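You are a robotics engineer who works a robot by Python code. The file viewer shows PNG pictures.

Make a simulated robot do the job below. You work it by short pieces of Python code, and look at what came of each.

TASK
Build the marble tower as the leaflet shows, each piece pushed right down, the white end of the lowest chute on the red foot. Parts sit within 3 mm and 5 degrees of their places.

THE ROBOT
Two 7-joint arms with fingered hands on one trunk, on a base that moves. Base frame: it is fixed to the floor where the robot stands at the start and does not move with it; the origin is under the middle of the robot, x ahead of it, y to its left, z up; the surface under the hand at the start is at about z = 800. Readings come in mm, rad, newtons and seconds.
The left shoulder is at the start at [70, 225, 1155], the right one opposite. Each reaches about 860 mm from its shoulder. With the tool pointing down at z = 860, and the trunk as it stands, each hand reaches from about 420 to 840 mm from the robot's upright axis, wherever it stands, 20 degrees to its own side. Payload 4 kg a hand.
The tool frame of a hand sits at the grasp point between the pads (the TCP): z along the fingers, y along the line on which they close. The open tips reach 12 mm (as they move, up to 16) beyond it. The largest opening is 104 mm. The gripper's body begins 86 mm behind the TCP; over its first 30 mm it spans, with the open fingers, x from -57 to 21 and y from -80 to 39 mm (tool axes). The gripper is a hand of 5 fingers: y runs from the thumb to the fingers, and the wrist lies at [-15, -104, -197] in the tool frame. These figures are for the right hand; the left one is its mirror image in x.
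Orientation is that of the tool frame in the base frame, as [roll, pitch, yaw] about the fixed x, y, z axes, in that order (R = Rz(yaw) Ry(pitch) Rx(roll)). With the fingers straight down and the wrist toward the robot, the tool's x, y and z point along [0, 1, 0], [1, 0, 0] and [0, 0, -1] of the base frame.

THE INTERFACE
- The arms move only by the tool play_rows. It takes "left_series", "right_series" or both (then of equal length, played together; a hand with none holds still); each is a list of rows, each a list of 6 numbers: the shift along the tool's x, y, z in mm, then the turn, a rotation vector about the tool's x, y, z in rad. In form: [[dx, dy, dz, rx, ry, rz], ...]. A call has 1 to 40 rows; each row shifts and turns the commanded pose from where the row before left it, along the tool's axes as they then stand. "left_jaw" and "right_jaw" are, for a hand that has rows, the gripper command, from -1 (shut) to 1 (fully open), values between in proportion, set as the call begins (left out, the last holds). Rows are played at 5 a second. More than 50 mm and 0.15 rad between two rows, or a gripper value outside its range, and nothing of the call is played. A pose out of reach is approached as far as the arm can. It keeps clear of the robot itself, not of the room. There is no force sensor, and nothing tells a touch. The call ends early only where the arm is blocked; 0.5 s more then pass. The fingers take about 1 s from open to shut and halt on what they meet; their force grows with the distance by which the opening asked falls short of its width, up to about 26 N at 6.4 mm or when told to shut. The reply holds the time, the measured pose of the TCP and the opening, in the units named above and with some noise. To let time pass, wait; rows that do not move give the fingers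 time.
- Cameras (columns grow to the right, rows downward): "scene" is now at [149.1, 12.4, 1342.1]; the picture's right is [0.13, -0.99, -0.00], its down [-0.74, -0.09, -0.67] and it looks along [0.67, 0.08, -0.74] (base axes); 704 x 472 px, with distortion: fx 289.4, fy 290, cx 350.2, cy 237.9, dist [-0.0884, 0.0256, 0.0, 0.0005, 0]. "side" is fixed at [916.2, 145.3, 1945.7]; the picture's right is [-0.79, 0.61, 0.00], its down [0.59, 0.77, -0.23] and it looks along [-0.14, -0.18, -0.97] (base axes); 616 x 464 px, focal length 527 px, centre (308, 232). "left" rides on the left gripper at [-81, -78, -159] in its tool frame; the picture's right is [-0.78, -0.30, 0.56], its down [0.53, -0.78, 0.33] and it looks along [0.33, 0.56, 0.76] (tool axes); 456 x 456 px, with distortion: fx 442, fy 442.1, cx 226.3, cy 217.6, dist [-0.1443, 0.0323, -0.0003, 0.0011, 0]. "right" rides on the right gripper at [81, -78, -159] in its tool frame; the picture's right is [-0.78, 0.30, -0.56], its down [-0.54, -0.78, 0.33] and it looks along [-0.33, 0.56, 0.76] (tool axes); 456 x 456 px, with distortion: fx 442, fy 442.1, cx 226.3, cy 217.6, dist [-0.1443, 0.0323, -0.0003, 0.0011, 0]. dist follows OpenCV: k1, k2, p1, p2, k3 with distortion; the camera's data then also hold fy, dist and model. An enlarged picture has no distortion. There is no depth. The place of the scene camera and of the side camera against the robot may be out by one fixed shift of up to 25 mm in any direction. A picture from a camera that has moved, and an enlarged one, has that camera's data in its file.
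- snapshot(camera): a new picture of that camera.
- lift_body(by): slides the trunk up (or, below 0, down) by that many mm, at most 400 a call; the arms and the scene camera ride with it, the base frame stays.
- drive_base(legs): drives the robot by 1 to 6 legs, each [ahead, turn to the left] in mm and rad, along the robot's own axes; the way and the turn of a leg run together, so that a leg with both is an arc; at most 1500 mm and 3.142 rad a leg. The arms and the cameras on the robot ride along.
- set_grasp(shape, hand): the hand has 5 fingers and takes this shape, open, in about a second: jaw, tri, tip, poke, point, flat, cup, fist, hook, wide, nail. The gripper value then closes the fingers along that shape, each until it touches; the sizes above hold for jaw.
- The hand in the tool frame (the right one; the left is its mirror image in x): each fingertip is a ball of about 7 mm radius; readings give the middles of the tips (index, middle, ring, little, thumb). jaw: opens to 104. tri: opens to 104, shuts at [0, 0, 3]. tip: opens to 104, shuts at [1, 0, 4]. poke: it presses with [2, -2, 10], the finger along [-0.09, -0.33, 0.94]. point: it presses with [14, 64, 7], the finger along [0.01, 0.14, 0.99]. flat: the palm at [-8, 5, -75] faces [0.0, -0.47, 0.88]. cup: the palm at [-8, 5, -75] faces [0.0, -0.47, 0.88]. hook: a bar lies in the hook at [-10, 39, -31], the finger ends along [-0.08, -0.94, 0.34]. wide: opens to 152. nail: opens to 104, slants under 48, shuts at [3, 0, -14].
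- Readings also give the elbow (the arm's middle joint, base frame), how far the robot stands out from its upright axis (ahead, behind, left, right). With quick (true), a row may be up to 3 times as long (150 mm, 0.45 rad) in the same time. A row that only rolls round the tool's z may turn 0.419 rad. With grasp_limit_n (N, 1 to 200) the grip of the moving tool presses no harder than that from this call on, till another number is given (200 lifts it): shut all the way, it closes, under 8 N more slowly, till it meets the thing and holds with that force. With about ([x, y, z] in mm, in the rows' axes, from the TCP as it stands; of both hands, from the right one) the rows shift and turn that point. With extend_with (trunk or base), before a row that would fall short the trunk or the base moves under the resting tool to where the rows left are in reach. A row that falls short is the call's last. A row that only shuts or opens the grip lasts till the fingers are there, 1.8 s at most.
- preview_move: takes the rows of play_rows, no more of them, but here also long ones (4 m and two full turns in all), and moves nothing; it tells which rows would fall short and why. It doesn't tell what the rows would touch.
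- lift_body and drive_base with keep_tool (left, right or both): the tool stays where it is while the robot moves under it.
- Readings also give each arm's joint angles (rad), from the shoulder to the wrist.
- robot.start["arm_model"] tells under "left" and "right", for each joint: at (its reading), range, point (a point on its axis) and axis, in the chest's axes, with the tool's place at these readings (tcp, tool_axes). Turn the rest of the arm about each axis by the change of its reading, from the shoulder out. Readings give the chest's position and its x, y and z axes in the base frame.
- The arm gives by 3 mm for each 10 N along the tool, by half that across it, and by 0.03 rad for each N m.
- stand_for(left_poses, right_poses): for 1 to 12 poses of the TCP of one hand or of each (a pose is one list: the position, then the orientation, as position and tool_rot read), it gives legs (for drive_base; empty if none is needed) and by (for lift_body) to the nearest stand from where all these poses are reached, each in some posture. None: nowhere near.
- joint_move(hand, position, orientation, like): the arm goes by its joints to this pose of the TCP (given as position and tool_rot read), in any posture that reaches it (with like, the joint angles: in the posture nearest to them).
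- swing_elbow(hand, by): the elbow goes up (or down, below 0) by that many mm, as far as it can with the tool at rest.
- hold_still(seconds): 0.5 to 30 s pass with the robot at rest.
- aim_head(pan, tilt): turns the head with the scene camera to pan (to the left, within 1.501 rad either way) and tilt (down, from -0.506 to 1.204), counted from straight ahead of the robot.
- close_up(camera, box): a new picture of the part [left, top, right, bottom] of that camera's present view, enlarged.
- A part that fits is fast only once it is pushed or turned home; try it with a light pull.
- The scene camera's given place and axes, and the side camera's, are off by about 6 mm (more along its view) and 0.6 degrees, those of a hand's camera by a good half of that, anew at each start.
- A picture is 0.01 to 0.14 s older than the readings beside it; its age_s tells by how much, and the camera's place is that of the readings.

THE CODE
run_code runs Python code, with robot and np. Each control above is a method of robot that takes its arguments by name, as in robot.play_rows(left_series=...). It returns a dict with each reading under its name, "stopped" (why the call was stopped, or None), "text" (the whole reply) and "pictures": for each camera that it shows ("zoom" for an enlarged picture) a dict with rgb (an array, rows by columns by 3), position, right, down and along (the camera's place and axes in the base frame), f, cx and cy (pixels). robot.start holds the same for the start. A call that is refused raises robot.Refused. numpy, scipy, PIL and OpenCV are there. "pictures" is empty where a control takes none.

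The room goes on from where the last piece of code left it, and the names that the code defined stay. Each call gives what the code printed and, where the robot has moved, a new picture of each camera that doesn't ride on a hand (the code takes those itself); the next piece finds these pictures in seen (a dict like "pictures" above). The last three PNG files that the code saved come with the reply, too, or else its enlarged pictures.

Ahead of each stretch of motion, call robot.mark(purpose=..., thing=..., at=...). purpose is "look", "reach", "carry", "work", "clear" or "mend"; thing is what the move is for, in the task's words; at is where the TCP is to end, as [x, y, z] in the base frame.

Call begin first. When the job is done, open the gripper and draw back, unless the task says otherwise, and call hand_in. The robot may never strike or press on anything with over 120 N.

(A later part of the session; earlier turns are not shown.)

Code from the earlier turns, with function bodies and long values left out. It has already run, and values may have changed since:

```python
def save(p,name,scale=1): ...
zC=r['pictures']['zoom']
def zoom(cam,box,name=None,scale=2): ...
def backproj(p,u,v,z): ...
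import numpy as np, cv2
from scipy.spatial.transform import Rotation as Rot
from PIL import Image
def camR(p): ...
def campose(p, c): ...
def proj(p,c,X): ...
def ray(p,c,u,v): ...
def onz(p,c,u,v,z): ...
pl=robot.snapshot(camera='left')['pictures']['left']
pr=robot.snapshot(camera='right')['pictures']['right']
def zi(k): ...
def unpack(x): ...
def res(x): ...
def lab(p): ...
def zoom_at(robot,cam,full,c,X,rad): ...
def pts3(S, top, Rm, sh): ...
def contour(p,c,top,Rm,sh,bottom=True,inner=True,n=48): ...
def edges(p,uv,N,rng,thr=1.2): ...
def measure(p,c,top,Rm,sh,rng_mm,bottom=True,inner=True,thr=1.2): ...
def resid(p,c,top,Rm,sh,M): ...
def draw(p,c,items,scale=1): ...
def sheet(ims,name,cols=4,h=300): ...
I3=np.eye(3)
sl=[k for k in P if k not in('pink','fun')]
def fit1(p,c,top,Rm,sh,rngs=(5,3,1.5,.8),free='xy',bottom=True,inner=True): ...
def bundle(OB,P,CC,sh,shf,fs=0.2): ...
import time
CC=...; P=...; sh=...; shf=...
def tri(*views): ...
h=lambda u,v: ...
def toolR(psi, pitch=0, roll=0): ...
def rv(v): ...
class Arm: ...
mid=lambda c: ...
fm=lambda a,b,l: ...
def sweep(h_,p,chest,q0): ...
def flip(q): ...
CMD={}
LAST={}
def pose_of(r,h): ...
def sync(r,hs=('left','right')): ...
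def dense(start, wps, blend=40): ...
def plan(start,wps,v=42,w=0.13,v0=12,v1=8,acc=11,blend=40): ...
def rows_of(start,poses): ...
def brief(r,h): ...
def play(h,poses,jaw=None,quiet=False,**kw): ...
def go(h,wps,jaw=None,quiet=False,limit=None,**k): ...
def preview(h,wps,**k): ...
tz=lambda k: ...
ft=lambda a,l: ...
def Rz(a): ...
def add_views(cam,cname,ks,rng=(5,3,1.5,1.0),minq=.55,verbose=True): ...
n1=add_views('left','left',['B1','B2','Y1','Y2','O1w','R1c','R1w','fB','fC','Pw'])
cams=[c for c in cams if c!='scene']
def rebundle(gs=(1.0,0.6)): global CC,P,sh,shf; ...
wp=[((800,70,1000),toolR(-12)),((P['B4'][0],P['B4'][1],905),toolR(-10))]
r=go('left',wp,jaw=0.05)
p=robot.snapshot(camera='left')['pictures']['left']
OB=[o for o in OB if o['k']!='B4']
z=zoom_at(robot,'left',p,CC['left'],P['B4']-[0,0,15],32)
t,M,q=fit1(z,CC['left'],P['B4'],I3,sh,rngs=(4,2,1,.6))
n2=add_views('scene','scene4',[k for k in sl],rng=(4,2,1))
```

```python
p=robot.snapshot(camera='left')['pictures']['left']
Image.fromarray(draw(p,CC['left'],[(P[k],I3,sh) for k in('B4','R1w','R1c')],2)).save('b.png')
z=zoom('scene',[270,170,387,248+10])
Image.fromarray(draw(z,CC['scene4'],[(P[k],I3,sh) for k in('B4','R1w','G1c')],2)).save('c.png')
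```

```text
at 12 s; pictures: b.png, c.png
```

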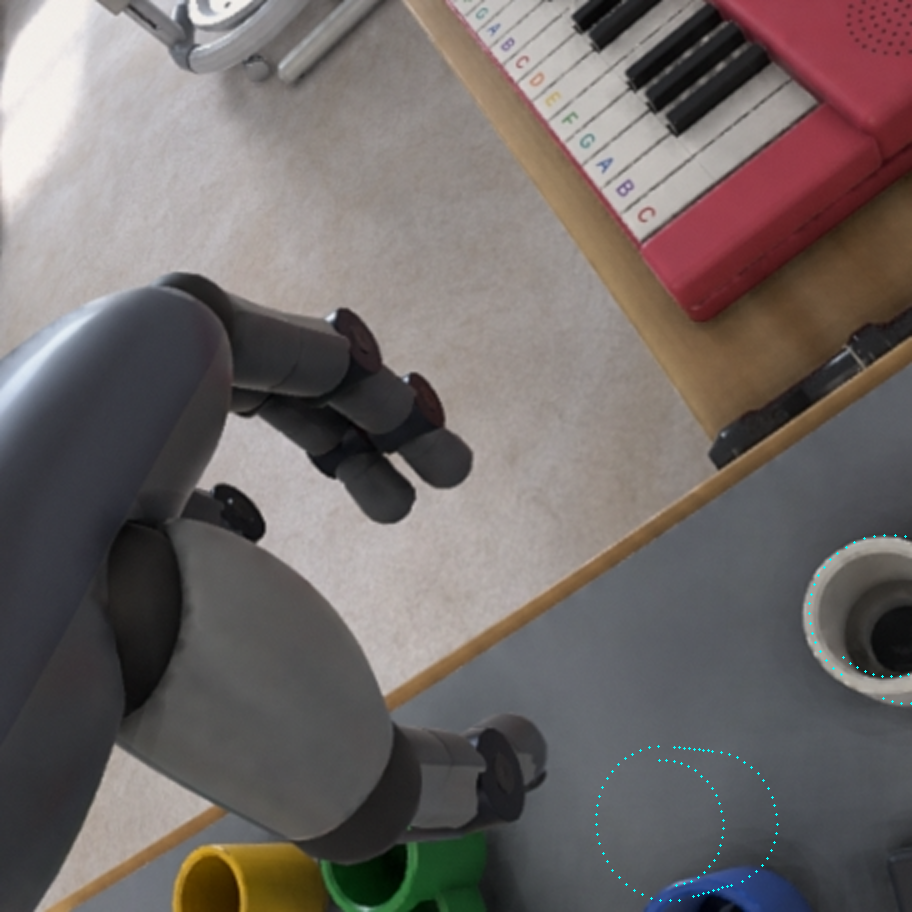

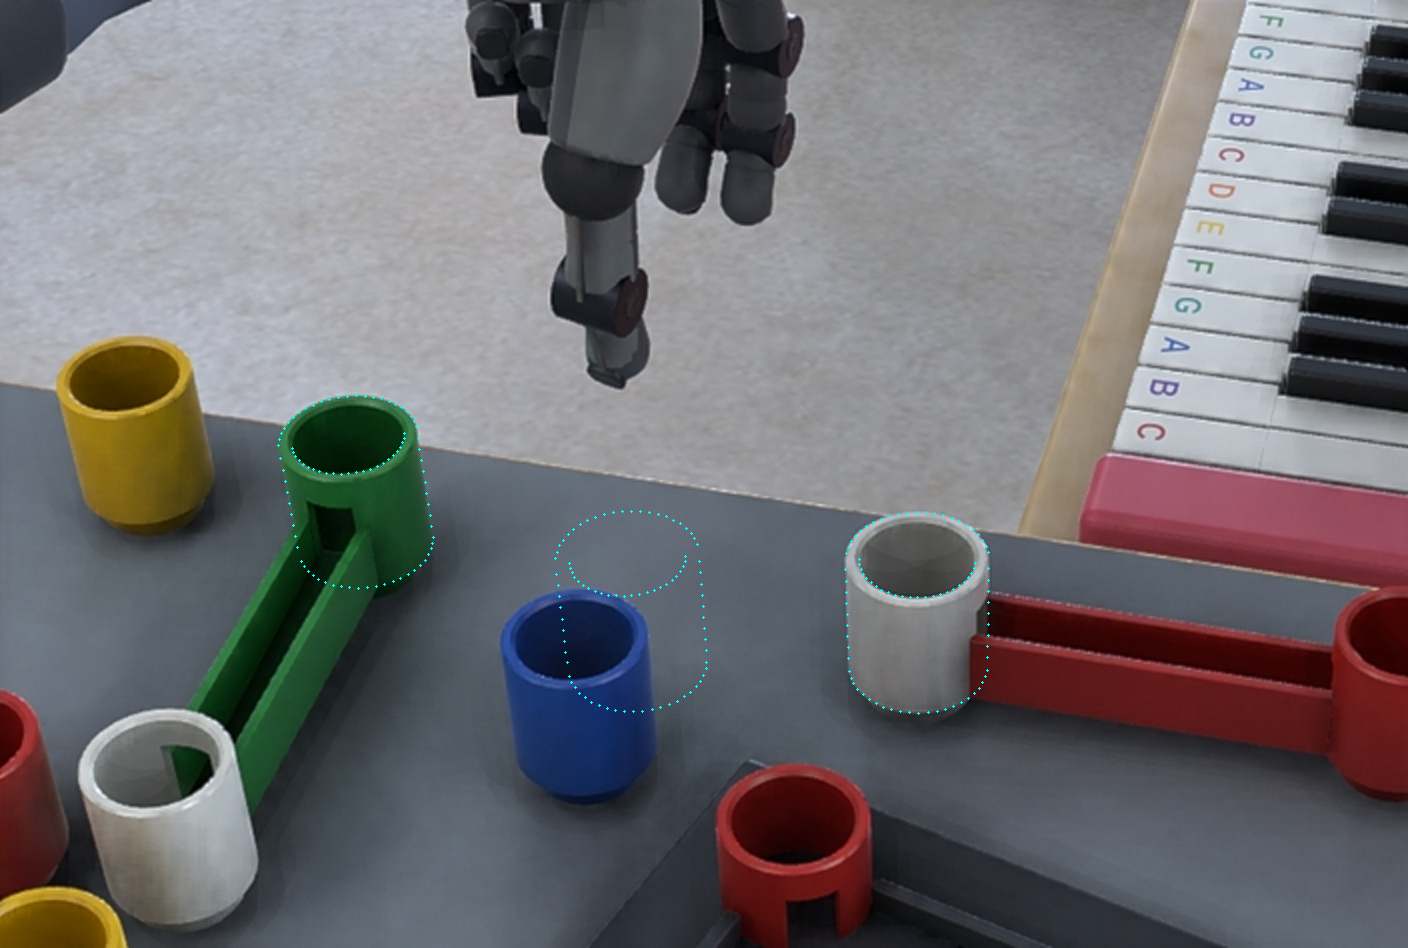

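```python
P['B4']=onz(z,CC['scene4'],*h(575,637),P['Y1'][2])
t,M,q=fit1(z,CC['scene4'],P['B4'],I3,sh,rngs=(4,2,1,.6)); print(t,q); P['B4']=t
n1=add_views('left','left',['R1w'])
robot.mark(purpose='reach',thing='blue tube',at=[t[0],t[1],838])
r=go('left',[((t[0],t[1],885),toolR(-20))])
time.sleep(0.5)
p=robot.snapshot(camera='left')['pictures']['left']
Image.fromarray(draw(p,CC['left'],[(P[k],I3,sh) for k in('B4','R1w','R1c')]+[(P['fA'],I3,shf)],2)).save('b.png')
```

```text
[809.65 138.38 849.82] 0.9318181818181818
left R1w [0.26 1.43] 0.54
t 13.4 left [810.3 140.5 885. ] off [0.65 2.12 0.  ] mrad [ 1.2 -5.3 -0.7] w 53.6 q [ 0.9   1.13 -0.92  1.67  1.   -1.04  0.52] elb [ 484.  396. 1070.]
at 13 s; pictures: scene, side, b.png
```

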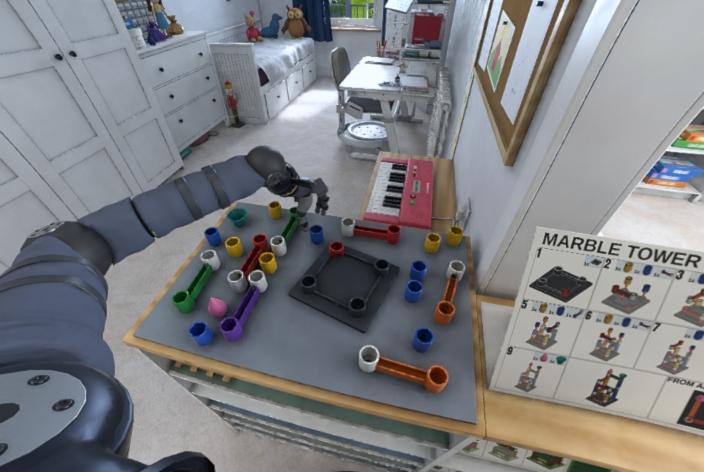

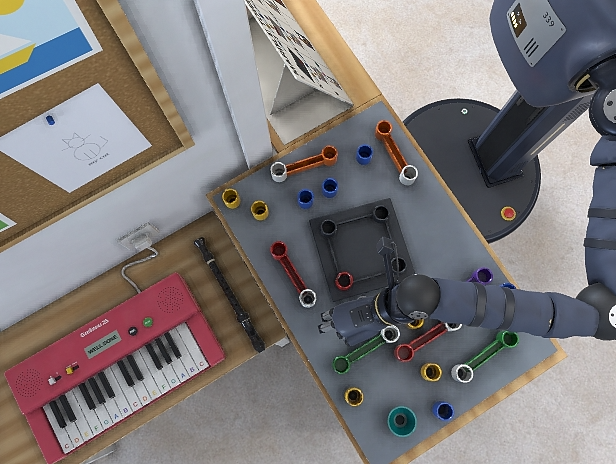

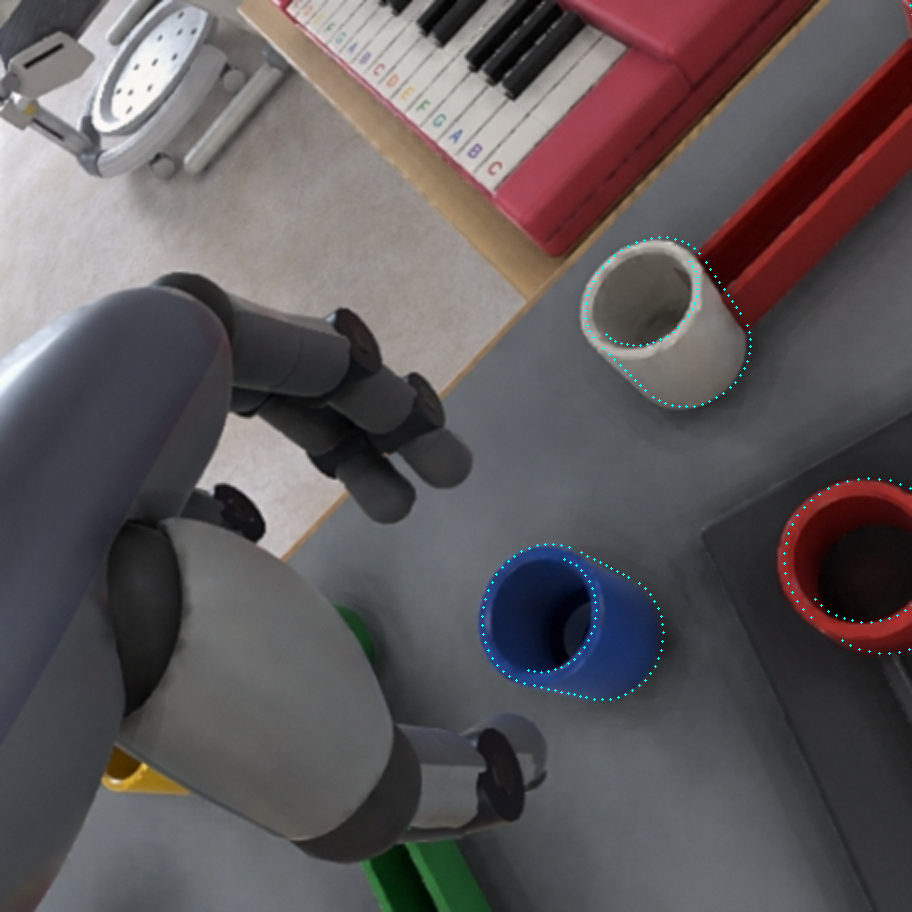

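```python
for o in OB:
    if o['cam']=='left' and abs(o['p']['position'][0]-400.1)<1: o['cam']='left0'
    if o['cam']=='right': o['cam']='right0'
CC['left0']=CC['left'].copy(); CC['right0']=CC['right'].copy()
cams=['side','scene2','scene3','scene4','left0','right0','left']
n0=add_views('left','left',['R1w','B4','fA'],rng=(3,1.5,.8),minq=.3)
n2=[o for o in n2 if o['k']!='B4']+add_views('scene','scene4',['B4'],rng=(2,1))
OB=OB+n0+n1+n2
rebundle((1.5,1.0,0.6))
print([(o['k'],round(o['q'],2)) for o in OB if o['cam']=='left'])
Rt0,pt0=pose_of(robot.start,'left')[::-1]
MR=Rt0.T@camR(pl); Mp=Rt0.T@(np.array(pl['position'])-pt0); print(MR,Mp)
def toolpose(p):
    R=camR(p)@MR.T; return np.array(p['position'])-R@Mp,R
p=robot.snapshot(camera='left')['pictures']['left']; tp,tR=toolpose(p); print(tp,tp-CMD['left'][0],Rot.from_matrix(tR@CMD['left'][1].T).as_rotvec()*1000)
```

```text
left R1w [0.39 1.49] 0.94
left B4 [0.37 1.09] 0.99
left fA [0.72 1.23] 0.69
scene4 B4 [-0.   -0.02] 0.97
[17.57 14.27 35.7   0.16] [17.57 14.27 25.66  0.16] [ 848.46 -216.55  849.58] [764.15  80.81 842.58] [607.3   13.85 842.58] [810.25 140.73 849.58]
side [ 10.27  17.07 -13.72] [ 6.25 -5.03  3.96] 0.922630542851447
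scene2 [-8.18 -0.04  2.79] [7.8  2.3  2.73] 0.8800467716789421
scene3 [-13.    -5.51  10.43] [8.46 2.46 2.77] 0.9181895900874892
scene4 [-12.75  -5.63  10.53] [8.26 2.13 2.79] 0.9052164418301575
left0 [-0.1   0.7   3.18] [-6.48  5.22 -7.02] 0.9105379639087502
right0 [-3.29 -0.07 -3.1 ] [ 0.04  2.18 -2.36] 0.9232954545454546
left [0.71 0.99 0.21] [-5.65 -0.62 -6.51] 0.9095113791743005
[('B1', np.float64(1.0)), ('B2', np.float64(0.99)), ('Y1', np.float64(1.0)), ('Y2', np.float64(1.0)), ('O1w', np.float64(0.91)), ('R1c', np.float64(0.94)), ('R1w', np.float64(0.92)), ('fB', np.float64(0.9)), ('fC', np.float64(0.83)), ('R1w', np.float64(0.75)), ('B4', np.float64(1.0)), ('fA', np.float64(0.67))]
[[-0.77  0.54  0.34]
 [-0.29 -0.78  0.56]
 [ 0.56  0.33  0.76]] [ -80.56  -80.23 -160.15]
[811.54 139.73 882.97] [ 1.89  1.35 -2.03] [-2.35 -2.25 -0.62]
at 13 s; pictures: 205_zoom.png, 206_zoom.png, 208_zoom.png
```

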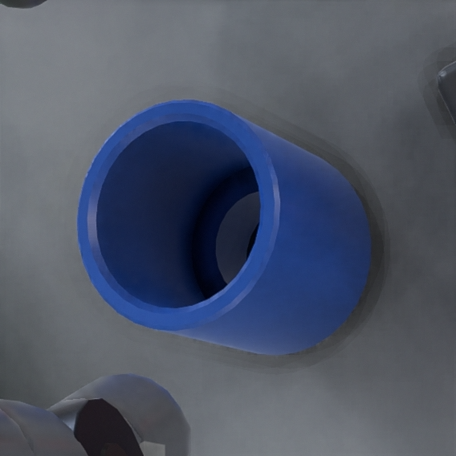

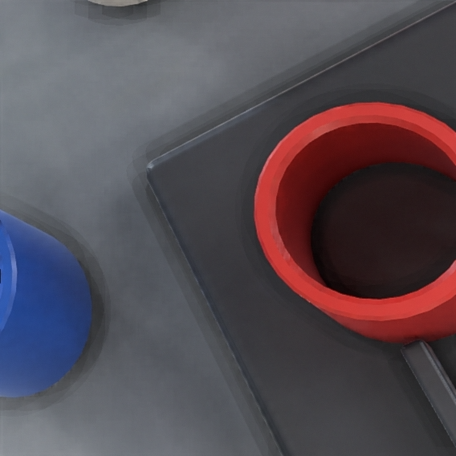

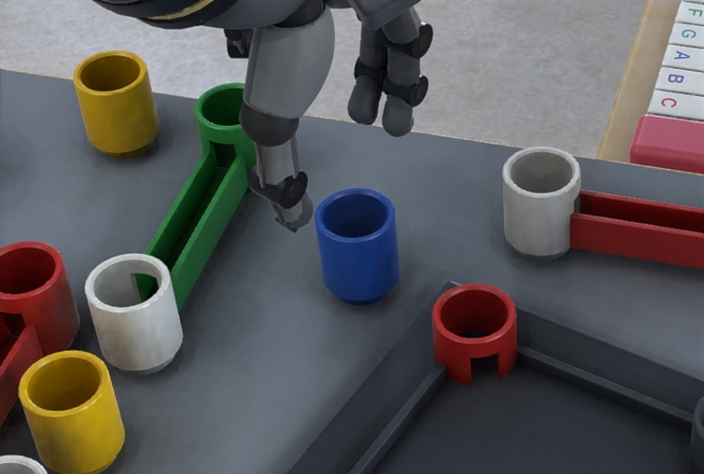

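```python
np.set_printoptions(precision=3)
def mount(p,pos,rot):
    R=Rot.from_euler('xyz',rot).as_matrix(); return R.T@(np.array(p['position'])-pos),Rot.from_matrix((R.T@camR(p))@MR.T).as_rotvec()*1000
o1=[o for o in OB if o['cam']=='left']
print(mount(o1[0]['p'],[622.6,-47.5,1068.7],[3.142,0.001,1.229]))
print(mount(p,LAST['r']['left_position'],LAST['r']['left_tool_rot']))
print(mount(pl,robot.start['left_position'],robot.start['left_tool_rot']))
R=Rot.from_euler('xyz',robot.start['right_tool_rot']).as_matrix(); print(R.T@(np.array(pr['position'])-robot.start['right_position']),R.T@camR(pr))
print(MR)
for i in range(3):
    q=robot.snapshot(camera='left'); print(q['pictures']['left']['position'],q['pictures']['left']['along'],q['text'])
print(robot.preview_move(left_series=[[0,0,0,0,0,0]])['text'])
np.set_printoptions(precision=2)
```

```text
(array([ -80.412,  -77.971, -156.788]), array([ 1.987, -1.74 ,  4.661]))
(array([ -80.173,  -78.534, -158.604]), array([ 1.671, -4.434, -0.127]))
(array([ -80.564,  -80.231, -160.152]), array([0., 0., 0.]))
[  81.558  -77.49  -157.828] [[-0.777 -0.535 -0.332]
 [ 0.297 -0.777  0.554]
 [-0.555  0.332  0.763]]
[[-0.775  0.535  0.337]
 [-0.295 -0.777  0.557]
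 [ 0.559  0.332  0.76 ]]
[ 708.2   91.9 1043. ] [ 0.64   0.124 -0.758] taken
[ 708.2   91.9 1043. ] [ 0.64   0.124 -0.758] taken
[ 708.2   91.9 1043. ] [ 0.64   0.124 -0.758] taken
every row is in reach
left fingertips at the last pose, as now bent (base frame): [[840.0, 120.0, 881.0], [846.0, 136.0, 882.0], [813.0, 165.0, 940.0], [816.0, 177.0, 947.0], [778.0, 151.0, 882.0]]
at 13 s; pictures: scene, side
```

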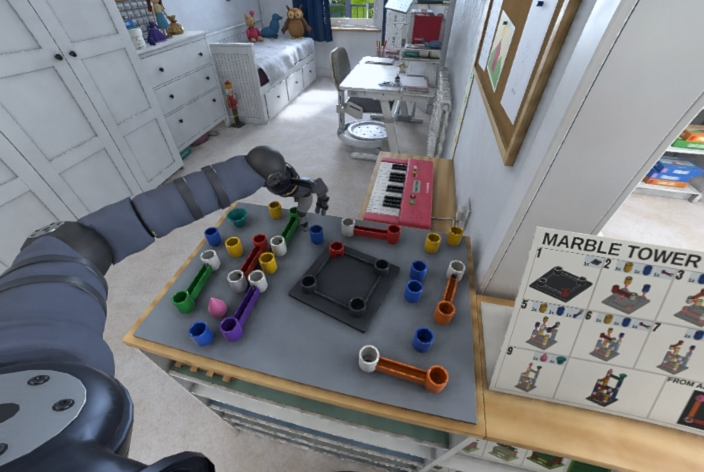

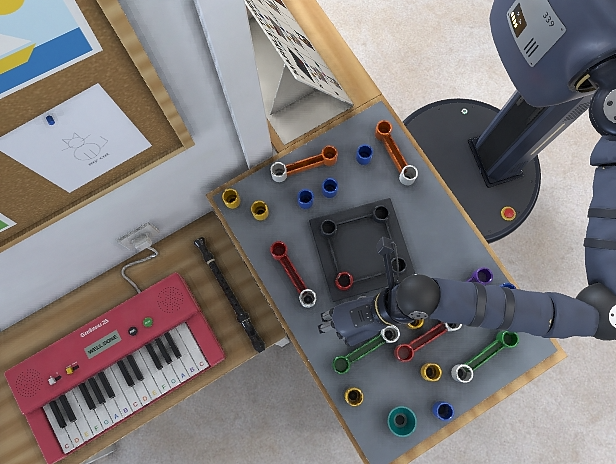

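```python
U,S_,Vt=np.linalg.svd(np.array([[-0.777,0.535,0.332],[-0.297,-0.777,0.554],[0.555,0.332,0.763]])); MR=U@Vt; Mp=np.array([-81,-78,-159.])
def intool(p,X,Rm=I3):
    tp,tR=toolpose(p); return tR.T@(X-tp),tR.T@Rm
z=zoom('left',[150,190,370,410]); tp,tR=toolpose(z)
im=cv2.resize(z['rgb'],None,fx=2,fy=2,interpolation=cv2.INTER_CUBIC)
for f in np.array(LAST['r']['left_fingertips'])[[0,1,4]]:
    uv,d=proj(z,CC['left'],tp+tR@f); cv2.circle(im,tuple(int(x) for x in uv[0]*2+.5),int(2*7*z['f']/d[0]),(0,255,255),1)
Image.fromarray(im).save('a.png')
t,M,q=fit1(z,CC['left'],P['B4'],I3,sh,rngs=(2,1,.6),free='xyz'); print(t,q,intool(z,t)[0],tp-CMD['left'][0])
```

```text
[809.93 140.64 850.43] 1.0 [-1.09 -0.21 34.31] [ 0.62  3.19 -0.25]
at 13 s; pictures: a.png
```

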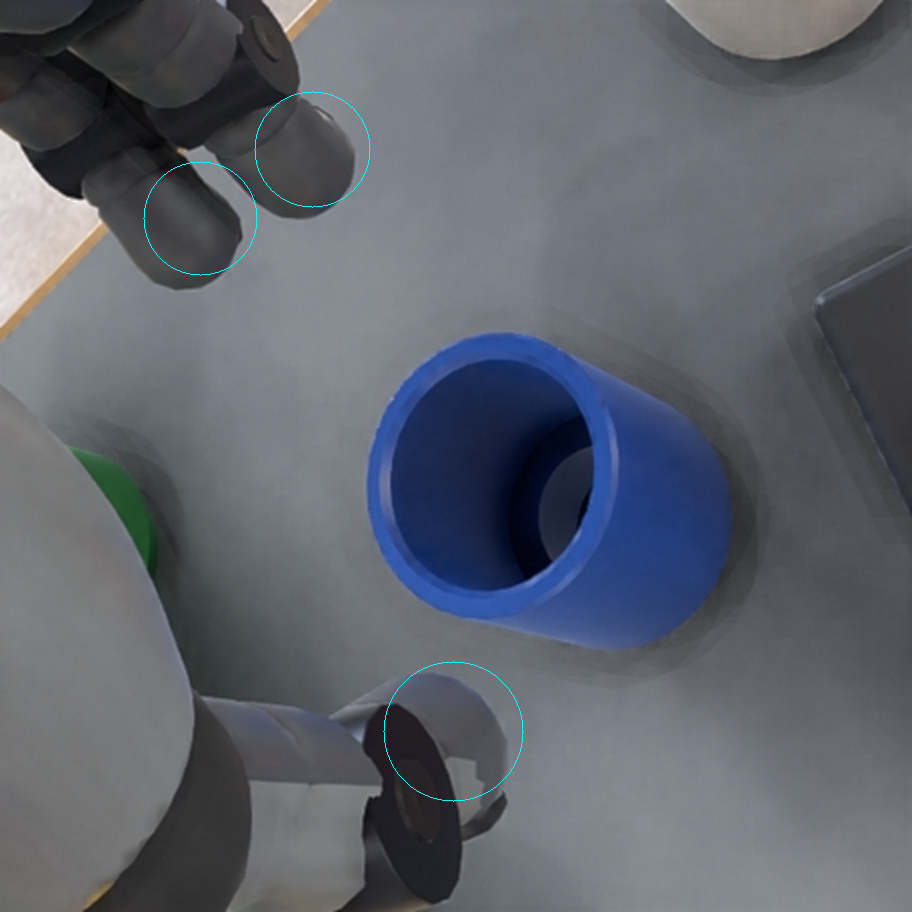

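```python
dW=camR(z)@np.array([2.0,-1.7,0]); CC['left'][:3]+=[2.0,-1.7,0]
for k in P: P[k]=P[k]+dW
for c in cams:
    if c!='left':
        pp=[o['p'] for o in OB if o['cam']==c][0]; CC[c][:3]+=camR(pp).T@dW
CC['scene']=CC['scene4'].copy()
t,M,q=fit1(z,CC['left'],P['B4'],I3,sh,rngs=(2,1,.6),free='xyz'); rel=intool(z,t)[0]; print(t,rel)
want=np.array([0.8,0.35,-15]); tgt=CMD['left'][0]+CMD['left'][1]@(rel-want); print(tgt)
robot.mark(purpose='reach',thing='blue tube',at=list(tgt))
r=go('left',[(tgt+[0,0,25],toolR(-20)),(tgt,toolR(-20))],v=20,blend=12)
r=play('left',[CMD['left']],jaw=-1); print(r['left_fingertips'])
time.sleep(0.4)
z=zoom('left',[150,190,370,410],'a.png')
zoom('scene',[270,180,387,258],'c.png')
```

```text
[809.78 138.08 849.89] [-3.55  0.52 34.86]
[808.32 134.23 835.14]
t 14.6 left [808.6 134.6 834.7] off [ 0.28  0.37 -0.44] mrad [ 0.1 -2.8 -0.7] w 53.6 q [ 0.82  1.09 -0.95  1.63  0.92 -0.95  0.55] elb [ 483.  391. 1054.] 
t 16.3 left [808.6 134.8 835. ] off [ 0.28  0.57 -0.14] mrad [-0.6 -4.7 -0.7] w 28.9 q [ 0.82  1.09 -0.95  1.63  0.92 -0.95  0.55] elb [ 483.  391. 1054.] 
[[-8.2, 19.7, 3.9], [8.4, 21.4, 3.1], [25.5, -6.8, -56.5], [35.0, -8.0, -63.3], [0.6, -21.8, 1.1]]
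at 16 s; pictures: scene, side, a.png, c.png
```

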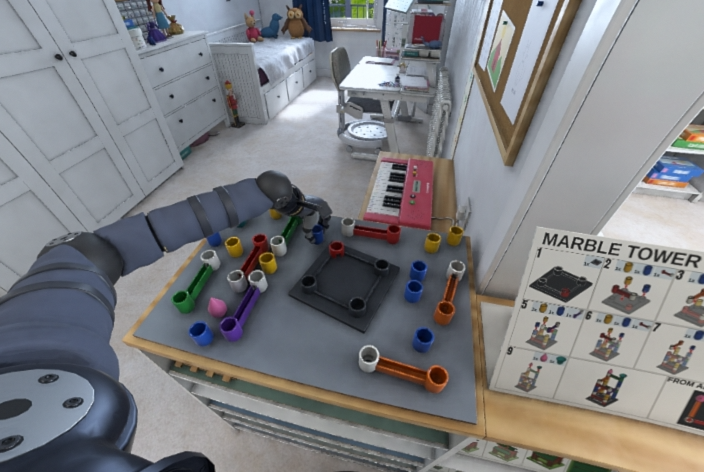

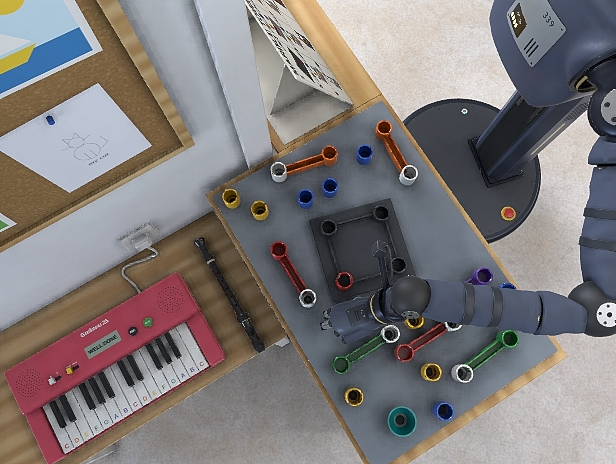

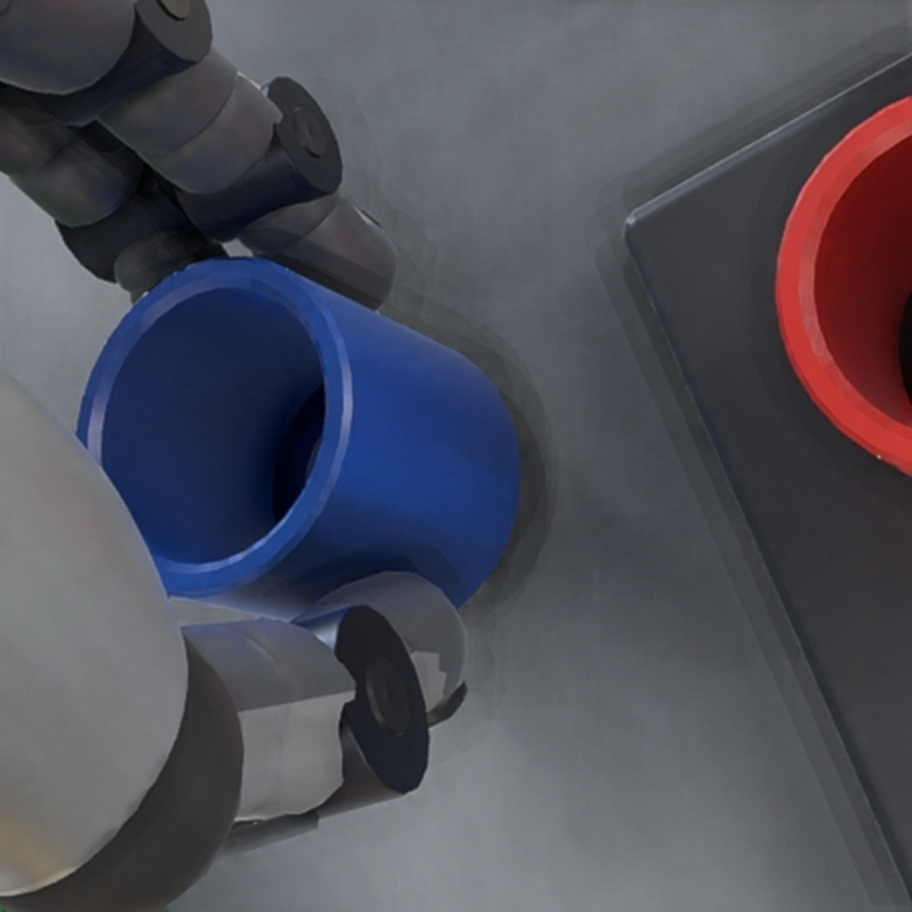

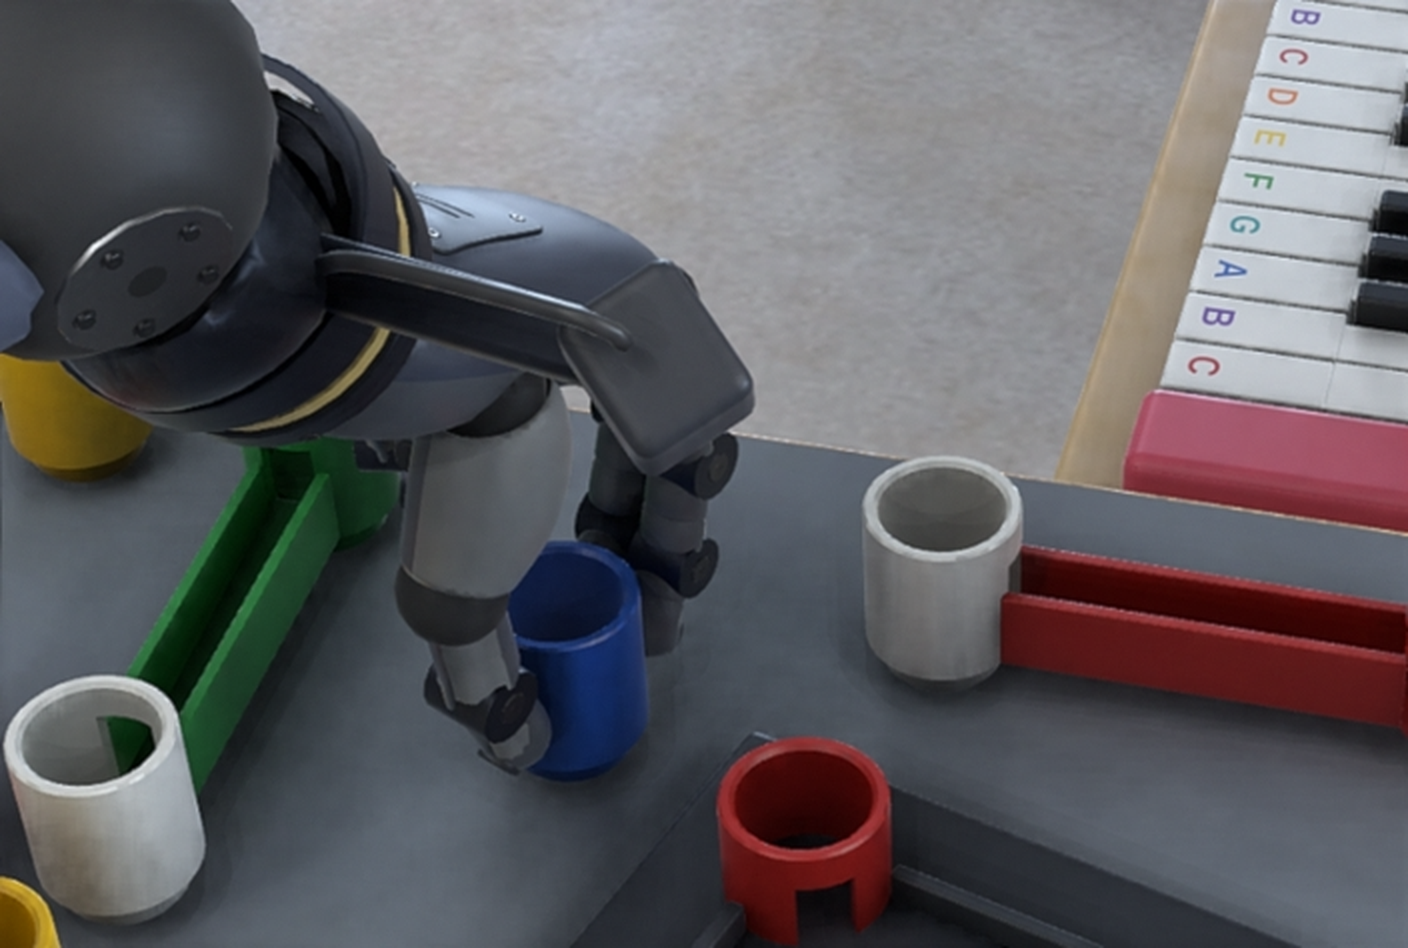

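```python
lib5=r'''
def hidden(o,X,occ,caps=()):
    # is the way from X to the camera o blocked by a sleeve (top,Rm,H) or a capsule (a,b,r)?
    d=o-X; d/=np.linalg.norm(d,axis=1)[:,None]; s=np.arange(1.5,160,1.5); Q=X[:,None,:]+d[:,None,:]*s[None,:,None]; bad=np.zeros(len(X),bool)
    for top,Rm,H in occ:
        if np.linalg.norm(top-X.mean(0))>220: continue
        L=(Q-top)@Rm; bad|=((L[...,0]**2+L[...,1]**2<18.0**2)&(L[...,2]<0.3)&(L[...,2]>-H+0.8)).any(1)
    for a,b,r in caps:
        ab=b-a; t=np.clip((Q-a)@ab/(ab@ab),0,1); bad|=(np.linalg.norm(Q-a-t[...,None]*ab,axis=2)<r).any(1)
    return bad
class Body:
    # sleeves: offsets of rim centres in the body's frame
    def __init__(s,name,pos,Rm=I3,offs=((0,0,0),),sp=(.2,.2,.2),sr=(1e-4,1e-4,1e-4),shape=None,bottom=True,inner=True):
        s.name=name;s.p0=np.array(pos,float);s.R0=np.array(Rm);s.offs=np.array(offs,float);s.sig=np.r_[sp,sr];s.x=np.zeros(6);s.sh=shape;s.bottom=bottom;s.inner=inner
    def pose(s,x=None):
        x=s.x if x is None else x; return s.p0+x[:3],rv(x[3:])@s.R0
    def tops(s,x=None):
        p,R=s.pose(x); return [p+R@o for o in s.offs],R
CSIG={'left':np.r_[[1.5]*3,[.003]*3],'right':np.r_[[1.5]*3,[.003]*3],'scene':np.r_[[1.5]*3,[.002]*3],'side':np.r_[[.1]*3,[.0001]*3]}
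def solve(views,bodies,CC,rngs=(3,1.5,.8,.5),caps=(),extra=(),c0=None):
    # views: list of (camera, picture, [(body index, sleeve index)])
    cn=sorted({v[0] for v in views}); cx={c:(np.zeros(6) if c0 is None or c not in c0 else c0[c]-CC[c]) for c in cn}; nb=len(bodies)
    for g in rngs:
        Ms=[]
        for c,p,lst in views:
            cc=CC[c]+cx[c]; o=campose(p,cc)[1]
            for bi,si in lst:
                b=bodies[bi]; T,R=b.tops(); M=measure(p,cc,T[si],R,b.sh,g,b.bottom,b.inner)
                if len(M['S'])==0: continue
                occ=[(t,bb.tops()[1],bb.sh[2]) for bj,bb in enumerate(bodies) for sj,t in enumerate(bb.tops()[0]) if (bj,sj)!=(bi,si)]+list(extra)
                k=~hidden(o,pts3(M['S'],T[si],R,b.sh),occ,caps)
                for key in('S','m','N'): M[key]=M[key][k]
                if k.sum()>5: Ms.append((c,p,bi,si,M))
        for it in range(5):
            n=6*(nb+len(cn)); A=np.zeros((n,n)); B=np.zeros(n); stat=[]
            for i,b in enumerate(bodies):
                A[6*i:6*i+6,6*i:6*i+6]+=np.diag(1/b.sig**2); B[6*i:6*i+6]-=b.x/b.sig**2
            for j,c in enumerate(cn):
                i=nb+j; A[6*i:6*i+6,6*i:6*i+6]+=np.diag(1/CSIG[c]**2); B[6*i:6*i+6]-=cx[c]/CSIG[c]**2
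            for c,p,bi,si,M in Ms:
                b=bodies[bi]; j=nb+cn.index(c)
                def f(x):
                    T,R=b.tops(x[:6]); return resid(p,CC[c]+x[6:],T[si],R,b.sh,M)
                x=np.r_[b.x,cx[c]]; r=f(x); st=np.array([1e-2]*3+[1e-5]*3+[1e-2]*3+[1e-5]*3)
                J=np.array([(f(x+np.eye(12)[k]*st[k])-r)/st[k] for k in range(12)]).T
                sg=0.25 if c in('left','right') else 0.45
                w=1/(1+(r/(g/(1+it*.6)))**2)**2/sg**2; ix=np.r_[6*bi:6*bi+6,6*j:6*j+6]
                A[np.ix_(ix,ix)]+=J.T@(J*w[:,None]); B[ix]-=J.T@(w*r); stat.append((c,b.name,si,int((abs(r)<.3).sum()),len(r)))
            dx=np.linalg.solve(A,B)
            for i,b in enumerate(bodies): b.x=b.x+dx[6*i:6*i+6]
            for j,c in enumerate(cn): cx[c]=cx[c]+dx[6*(nb+j):6*(nb+j)+6]
    cov=np.linalg.inv(A)
    for i,b in enumerate(bodies): b.sd=np.sqrt(np.diag(cov)[6*i:6*i+6])
    return {c:CC[c]+cx[c] for c in cn},stat
def handcaps(tp,tR,tips):
    i,m,th=[np.array(tips[k],float) for k in(0,1,4)]; W=lambda v:tp+tR@np.array(v,float)
    return [(W(th+[0,-1.5,0]),W(th+[0,-10,-12]),8.5),(W(th+[0,-10,-12]),W([2,th[1]*.6-24,-45]),10),(W([2,th[1]*.6-24,-48]),W([0,-36,-85]),17),
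            (W(i+[0,1,0]),W(i+[-1,10,-14]),7),(W(i+[-1,10,-14]),W([-11,i[1]*.5+26,-40]),8),(W(m+[0,1,0]),W(m+[1,10,-14]),7),(W(m+[1,10,-14]),W([11,m[1]*.5+28,-40]),8),
            (W([8,10,-100]),W([15,-104,-197]),38),(W([-81,-78,-159]+np.array([-8,-14,-19])),W([0,-90,-170]),12)]
'''
open('lib5.py','w').write(lib5); exec(lib5)
ZF=P['fA'][2]; ZT=P['Y1'][2]; print(ZF,ZT)
hov=np.r_[P['fD'][:2],ZF+36+16-14.5]+[-1,-2,0]
c0=CMD['left'][0]
wp=[(c0+[0,0,62],toolR(-20),40),(hov+[0,0,22],toolR(-35),20),(hov,toolR(-35))]
robot.mark(purpose='carry',thing='blue tube',at=list(hov-[0,0,16]))
r=go('left',wp,v=36); print(r['left_fingertips'])
time.sleep(0.4)
z=zoom('left',[150,190,370,410],'a.png')
zoom('scene',[255,230,372,308],'c.png')
```

```text
842.0294640662978 849.0307384476503
t 18.6 left [652.2 120.7 879.4] off [ 1.07 -0.55 -0.13] mrad [ 2.9 -2.8 -3.9] w 23.0 q [ 0.68  1.44 -0.92  2.22  0.98 -0.89  0.63] elb [ 416.  459. 1120.] 
[[-9.4, 17.7, 4.1], [8.8, 19.2, 2.7], [25.5, -4.5, -65.9], [37.7, -6.3, -70.4], [-0.1, -21.9, 3.0]]
at 19 s; pictures: scene, side, a.png, c.png
```

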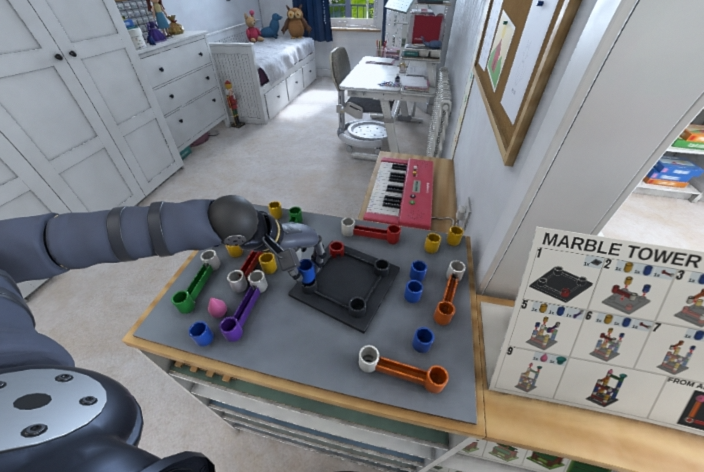

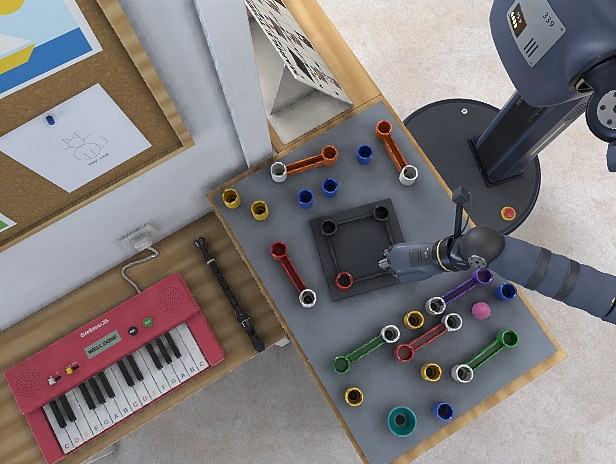

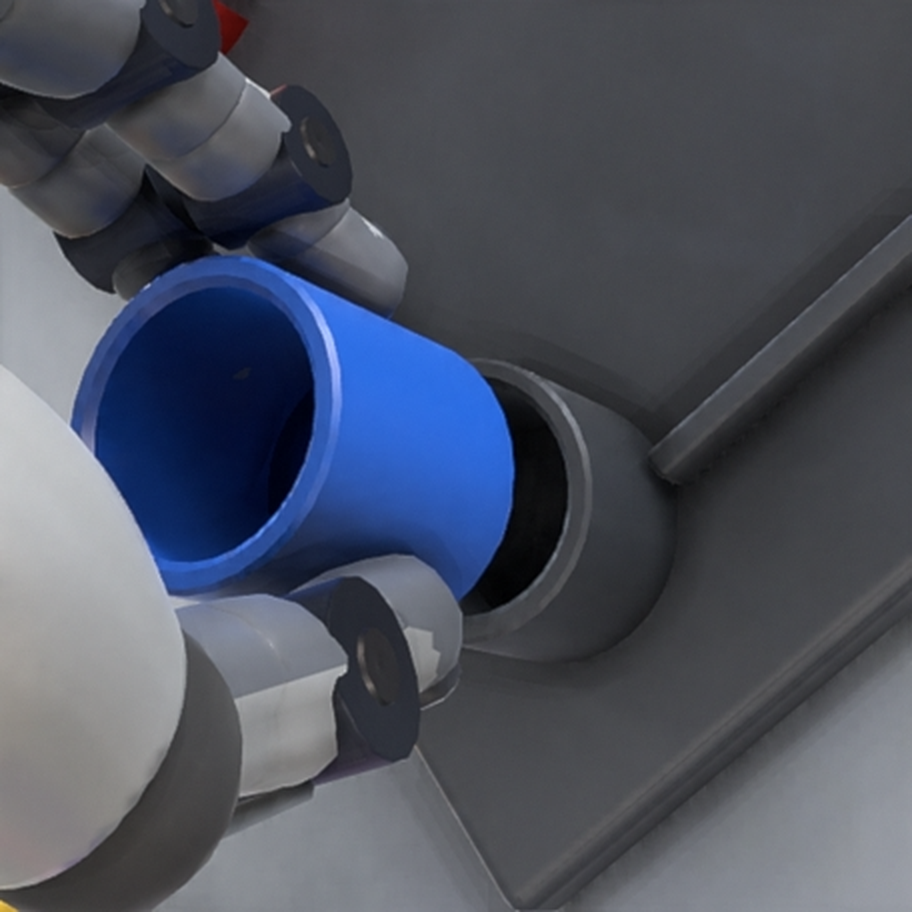

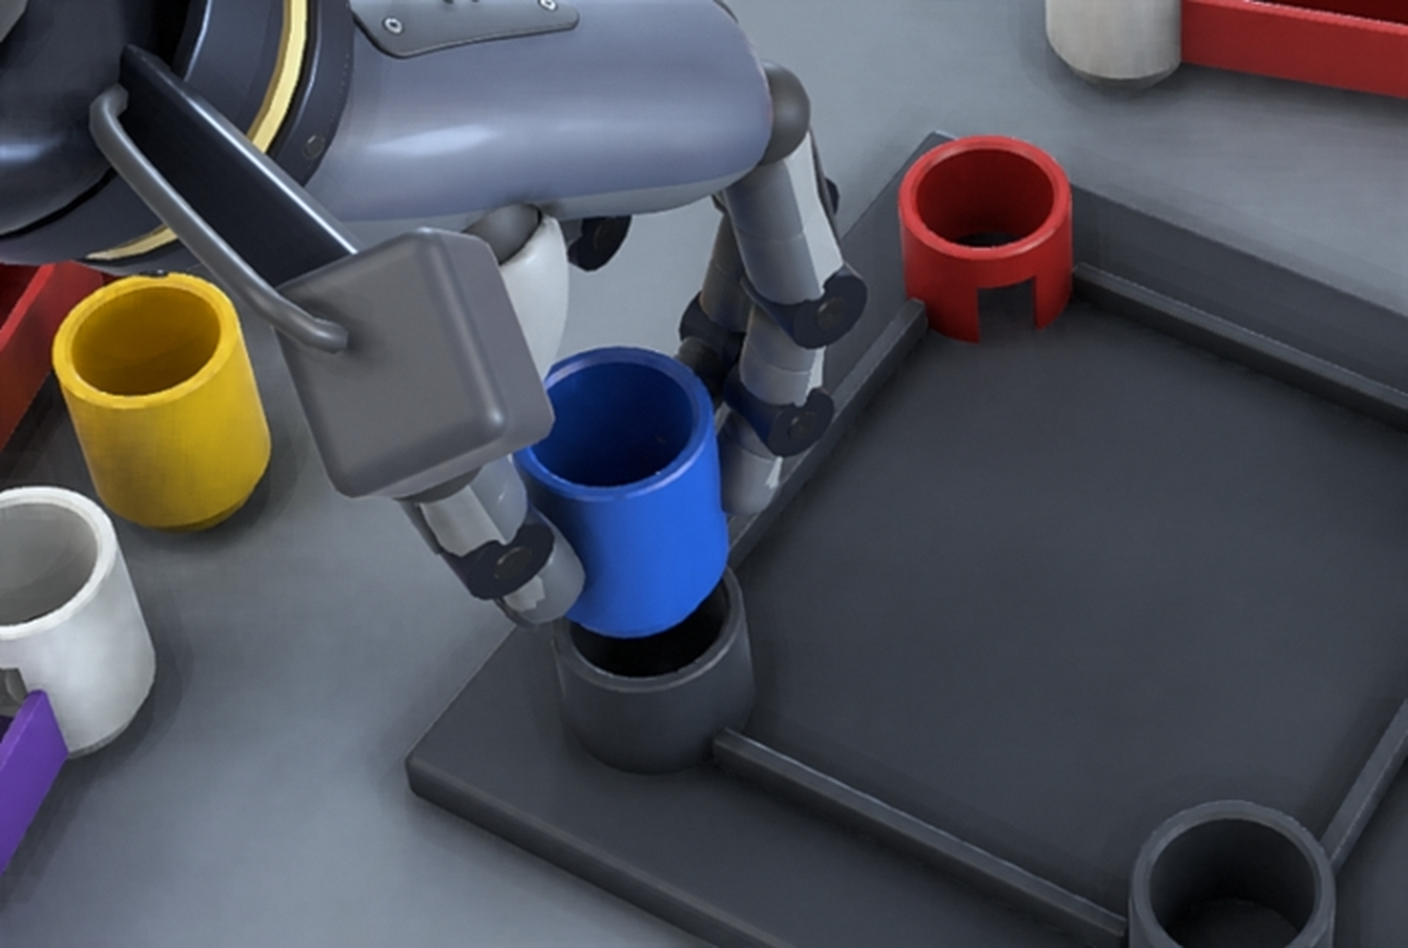

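```python
TABLE=[k for k in sl if k[0]!='f' and k!='B4']
TOP={a:P['f'+a].copy() for a in 'ABCD'}; LEV={a:0 for a in 'ABCD'}
def inview(f,c,X,m=10):
    uv,d=proj(f,c,X); H_,W_=f['rgb'].shape[:2]; return d[0]>30 and m<uv[0,0]<W_-m and m<uv[0,1]<H_-m
def look(free,tips=None,name='a.png',rngs=(4,2,1,.6),nland=5,cams_=('left','scene'),cols='ABCD',side=True):
    F={c:robot.snapshot(camera=c)['pictures'][c] for c in set(cams_)|{'left','side'}}
    tp,tR=toolpose(F['left']); caps=handcaps(tp,tR,tips or LAST['r']['left_fingertips'])
    bodies=list(free); focus=free[0].p0 if free else np.mean(list(TOP.values()),0)
    for a in cols: bodies.append(Body(a,TOP[a],sp=(.7,.7,.3),sr=(.003,.003,1e-4),shape=shf if LEV[a]==0 else sh,bottom=LEV[a]==0))
    names=[b.name for b in bodies]
    near=sorted([k for k in TABLE if k not in names and k[:-1] not in names],key=lambda k:np.linalg.norm(P[k]-focus))
    bodies+=[Body(k,P[k],sp=(.2,.2,.15),shape=sh) for k in near[:nland]]
    extra=[(P[k],I3,36) for k in near[nland:]]+[(TOP[a]-[0,0,36],I3,36*LEV[a]) for a in cols if LEV[a]>0]
    views=[]
    for c in list(cams_)+(['side'] if side else []):
        done=set()
        for bi,b in enumerate(bodies):
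            if c=='side' and (b.name not in cols or len(b.name)>1): continue
            for si,t in enumerate(b.tops()[0]):
                if (bi,si) in done or not inview(F[c],CC[c],t-[0,0,10]): continue
                z=zoom_at(robot,c,F[c],CC[c],t-[0,0,20],40)
                if z is None: continue
                lst=[(bj,sj) for bj,bb in enumerate(bodies) for sj,tt in enumerate(bb.tops()[0]) if (bj,sj) not in done and ((bj,sj)==(bi,si) or inview(z,CC[c],tt-[0,0,15],60)) and not(c=='side' and bj<len(free))]
                done|=set(lst); views.append((c,z,lst))
    cc,stat=solve(views,bodies,CC,rngs,caps,extra)
    ims=[draw(z,cc[c],[(t,b.tops()[1],b.sh) for b in bodies for t in b.tops()[0] if inview(z,cc[c],t,-50)]) for c,z,lst in views if any(bi<max(1,len(free)) for bi,_ in lst) or not free]
    if name and ims: sheet(ims[:6],name,cols=min(3,len(ims)),h=456)
    # true tool pose from the solved hand camera
    Rc,oc=campose(F['left'],cc['left']); dR=rv(CC['left'][3:]); Rn=Rc@dR.T; on=oc-Rn@CC['left'][:3]; tR=Rn@MR.T; tp=on-tR@Mp
    print(' '.join('%s:%s%d %d/%d'%(c[:2],n,s,a,b) for c,n,s,a,b in stat))
    print({c:np.r_[(cc[c]-CC[c])[:3],(cc[c]-CC[c])[3:]*1000].round(1).tolist() for c in cc if c!='side'},'tool-cmd',tp-CMD['left'][0],Rot.from_matrix(tR@CMD['left'][1].T).as_rotvec()*1000)
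    Bd={b.name:b for b in bodies}
    print('cols',{a:Bd[a].x[:3].round(2).tolist() for a in cols})
    for b in free:
        p_,R_=b.pose(); print(b.name,p_,'tilt deg',np.degrees(R_[:2,2]),'yaw %.2f'%np.degrees(np.arctan2(R_[1,0],R_[0,0])),'sd',b.sd[:3],np.degrees(b.sd[3:]),'in tool',tR.T@(p_-tp))
    return Bd,(tp,tR),cc
def held_tube(name,rel=(0.8,0,-15)):
    p_,R_=CMD['left']; return Body(name,p_+R_@np.array(rel)+[1,1,0],sp=(4,4,4),sr=(.08,.08,1e-4),shape=sh)
Bd,T,cc=look([held_tube('B4')]); print(Bd['D'].pose()[0])
```

```text
le:B40 59/60 le:D0 47/48 le:A0 37/37 le:B0 79/82 le:Y30 25/25 le:G1w0 32/34 sc:B40 51/57 sc:A0 81/85 sc:D0 44/53 sc:Pw0 72/74 sc:Y30 83/87 sc:G1w0 9/20 sc:B0 79/79 sc:C0 79/81 sc:R2w0 85/88 sc:Pc0 85/88 si:A0 71/71 si:B0 53/61 si:C0 48/66 si:D0 3/8
{'left': [-0.8, 0.9, 1.7, -1.7, 2.4, 0.5], 'scene': [-0.4, -0.0, 0.0, -0.3, 0.5, -0.2]} tool-cmd [ 0.89  0.83 -2.09] [ 2.48 -1.73 -6.17]
cols {'A': [-0.05, 0.1, 0.08], 'B': [0.04, 0.04, 0.0], 'C': [0.12, -0.04, -0.07], 'D': [-0.09, 0.0, 0.03]}
B4 [653.76 124.63 893.36] tilt deg [ 0.45 -0.49] yaw 0.00 sd [0.32 0.17 0.4 ] [0.2  0.21 0.01] in tool [  3.14  -0.05 -15.92]
[652.04 123.25 842.06]
at 19 s; pictures: a.png
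```

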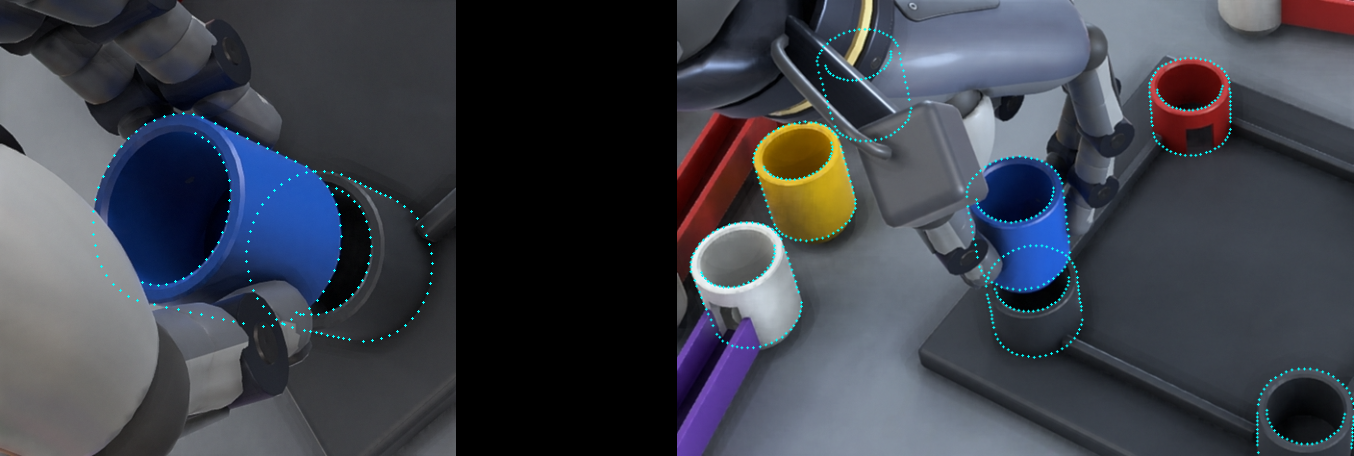

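```python
def seat_cmd(b,targets,keep_tilt=0.0):
    # commanded pose that puts body b upright on its target sleeves
    p_,R_=b.pose(); T=np.array(targets,float)+[0,0,36]
    if len(T)==1:
        ax=np.cross(R_[:,2],[0,0,1.]); dR=rv(ax*(1-keep_tilt)); goal=T[0]
    else:
        d=T[1]-T[0]; dR=Rz(np.arctan2(d[1],d[0]))@R_.T; goal=T.mean(0)
    pc,Rc=CMD['left']
    return goal-dR@(p_-pc),dR@Rc
ps,Rs=seat_cmd(Bd['B4'],[Bd['D'].pose()[0]]); print(ps-CMD['left'][0])
robot.mark(purpose='work',thing='blue tube',at=list(ps))
Z=np.array([0,0,1.])
r=play('left',[(ps+Z*d,Rs) for d in(12.5,10,7,4,1,-2,-4)]); print(r['left_fingertips'])
time.sleep(0.3)
b=Body('B4',TOP['D']+[0,0,37],sp=(2,2,4),sr=(.08,.08,1e-4),shape=sh)
Bd2,T,cc=look([b])
```

```text
[ -1.61  -1.5  -15.3 ]
t 20.4 left [650.4 120.3 864. ] off [0.88 0.55 3.77] mrad [-0.9 -2.1 -5.9] w 23.0 q [ 0.64  1.43 -0.94  2.21  0.92 -0.84  0.66] elb [ 418.  456. 1115.] 
[[-9.4, 17.7, 4.1], [8.8, 19.2, 2.7], [25.5, -4.5, -65.9], [37.7, -6.3, -70.4], [-0.1, -21.9, 3.0]]
le:B40 58/58 le:D0 22/22 le:A0 37/37 le:B0 76/80 le:C0 46/46 le:Y30 27/27 le:G1w0 17/19 sc:B40 57/63 sc:A0 81/82 sc:D0 19/21 sc:Pw0 72/74 sc:Y30 59/62 sc:B0 79/79 sc:C0 76/81 sc:G1w0 10/16 sc:R2w0 87/88 sc:Pc0 83/88 si:A0 71/71 si:B0 52/61 si:C0 50/66
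{'left': [-0.5, 1.6, 0.6, -2.5, 4.4, 0.0], 'scene': [-0.3, 0.0, -0.0, -0.0, 0.5, -0.2]} tool-cmd [1.39 1.42 1.55] [ 0.99  0.42 -5.69]
cols {'A': [-0.01, 0.03, 0.06], 'B': [0.1, -0.02, -0.04], 'C': [0.13, -0.05, -0.05], 'D': [0.01, -0.08, 0.02]}
B4 [652.58 123.99 878.04] tilt deg [-0.11 -0.02] yaw -0.00 sd [0.31 0.16 0.39] [0.2  0.21 0.01] in tool [  3.24  -0.1  -16.27]
at 20 s; pictures: scene, side, a.png
```

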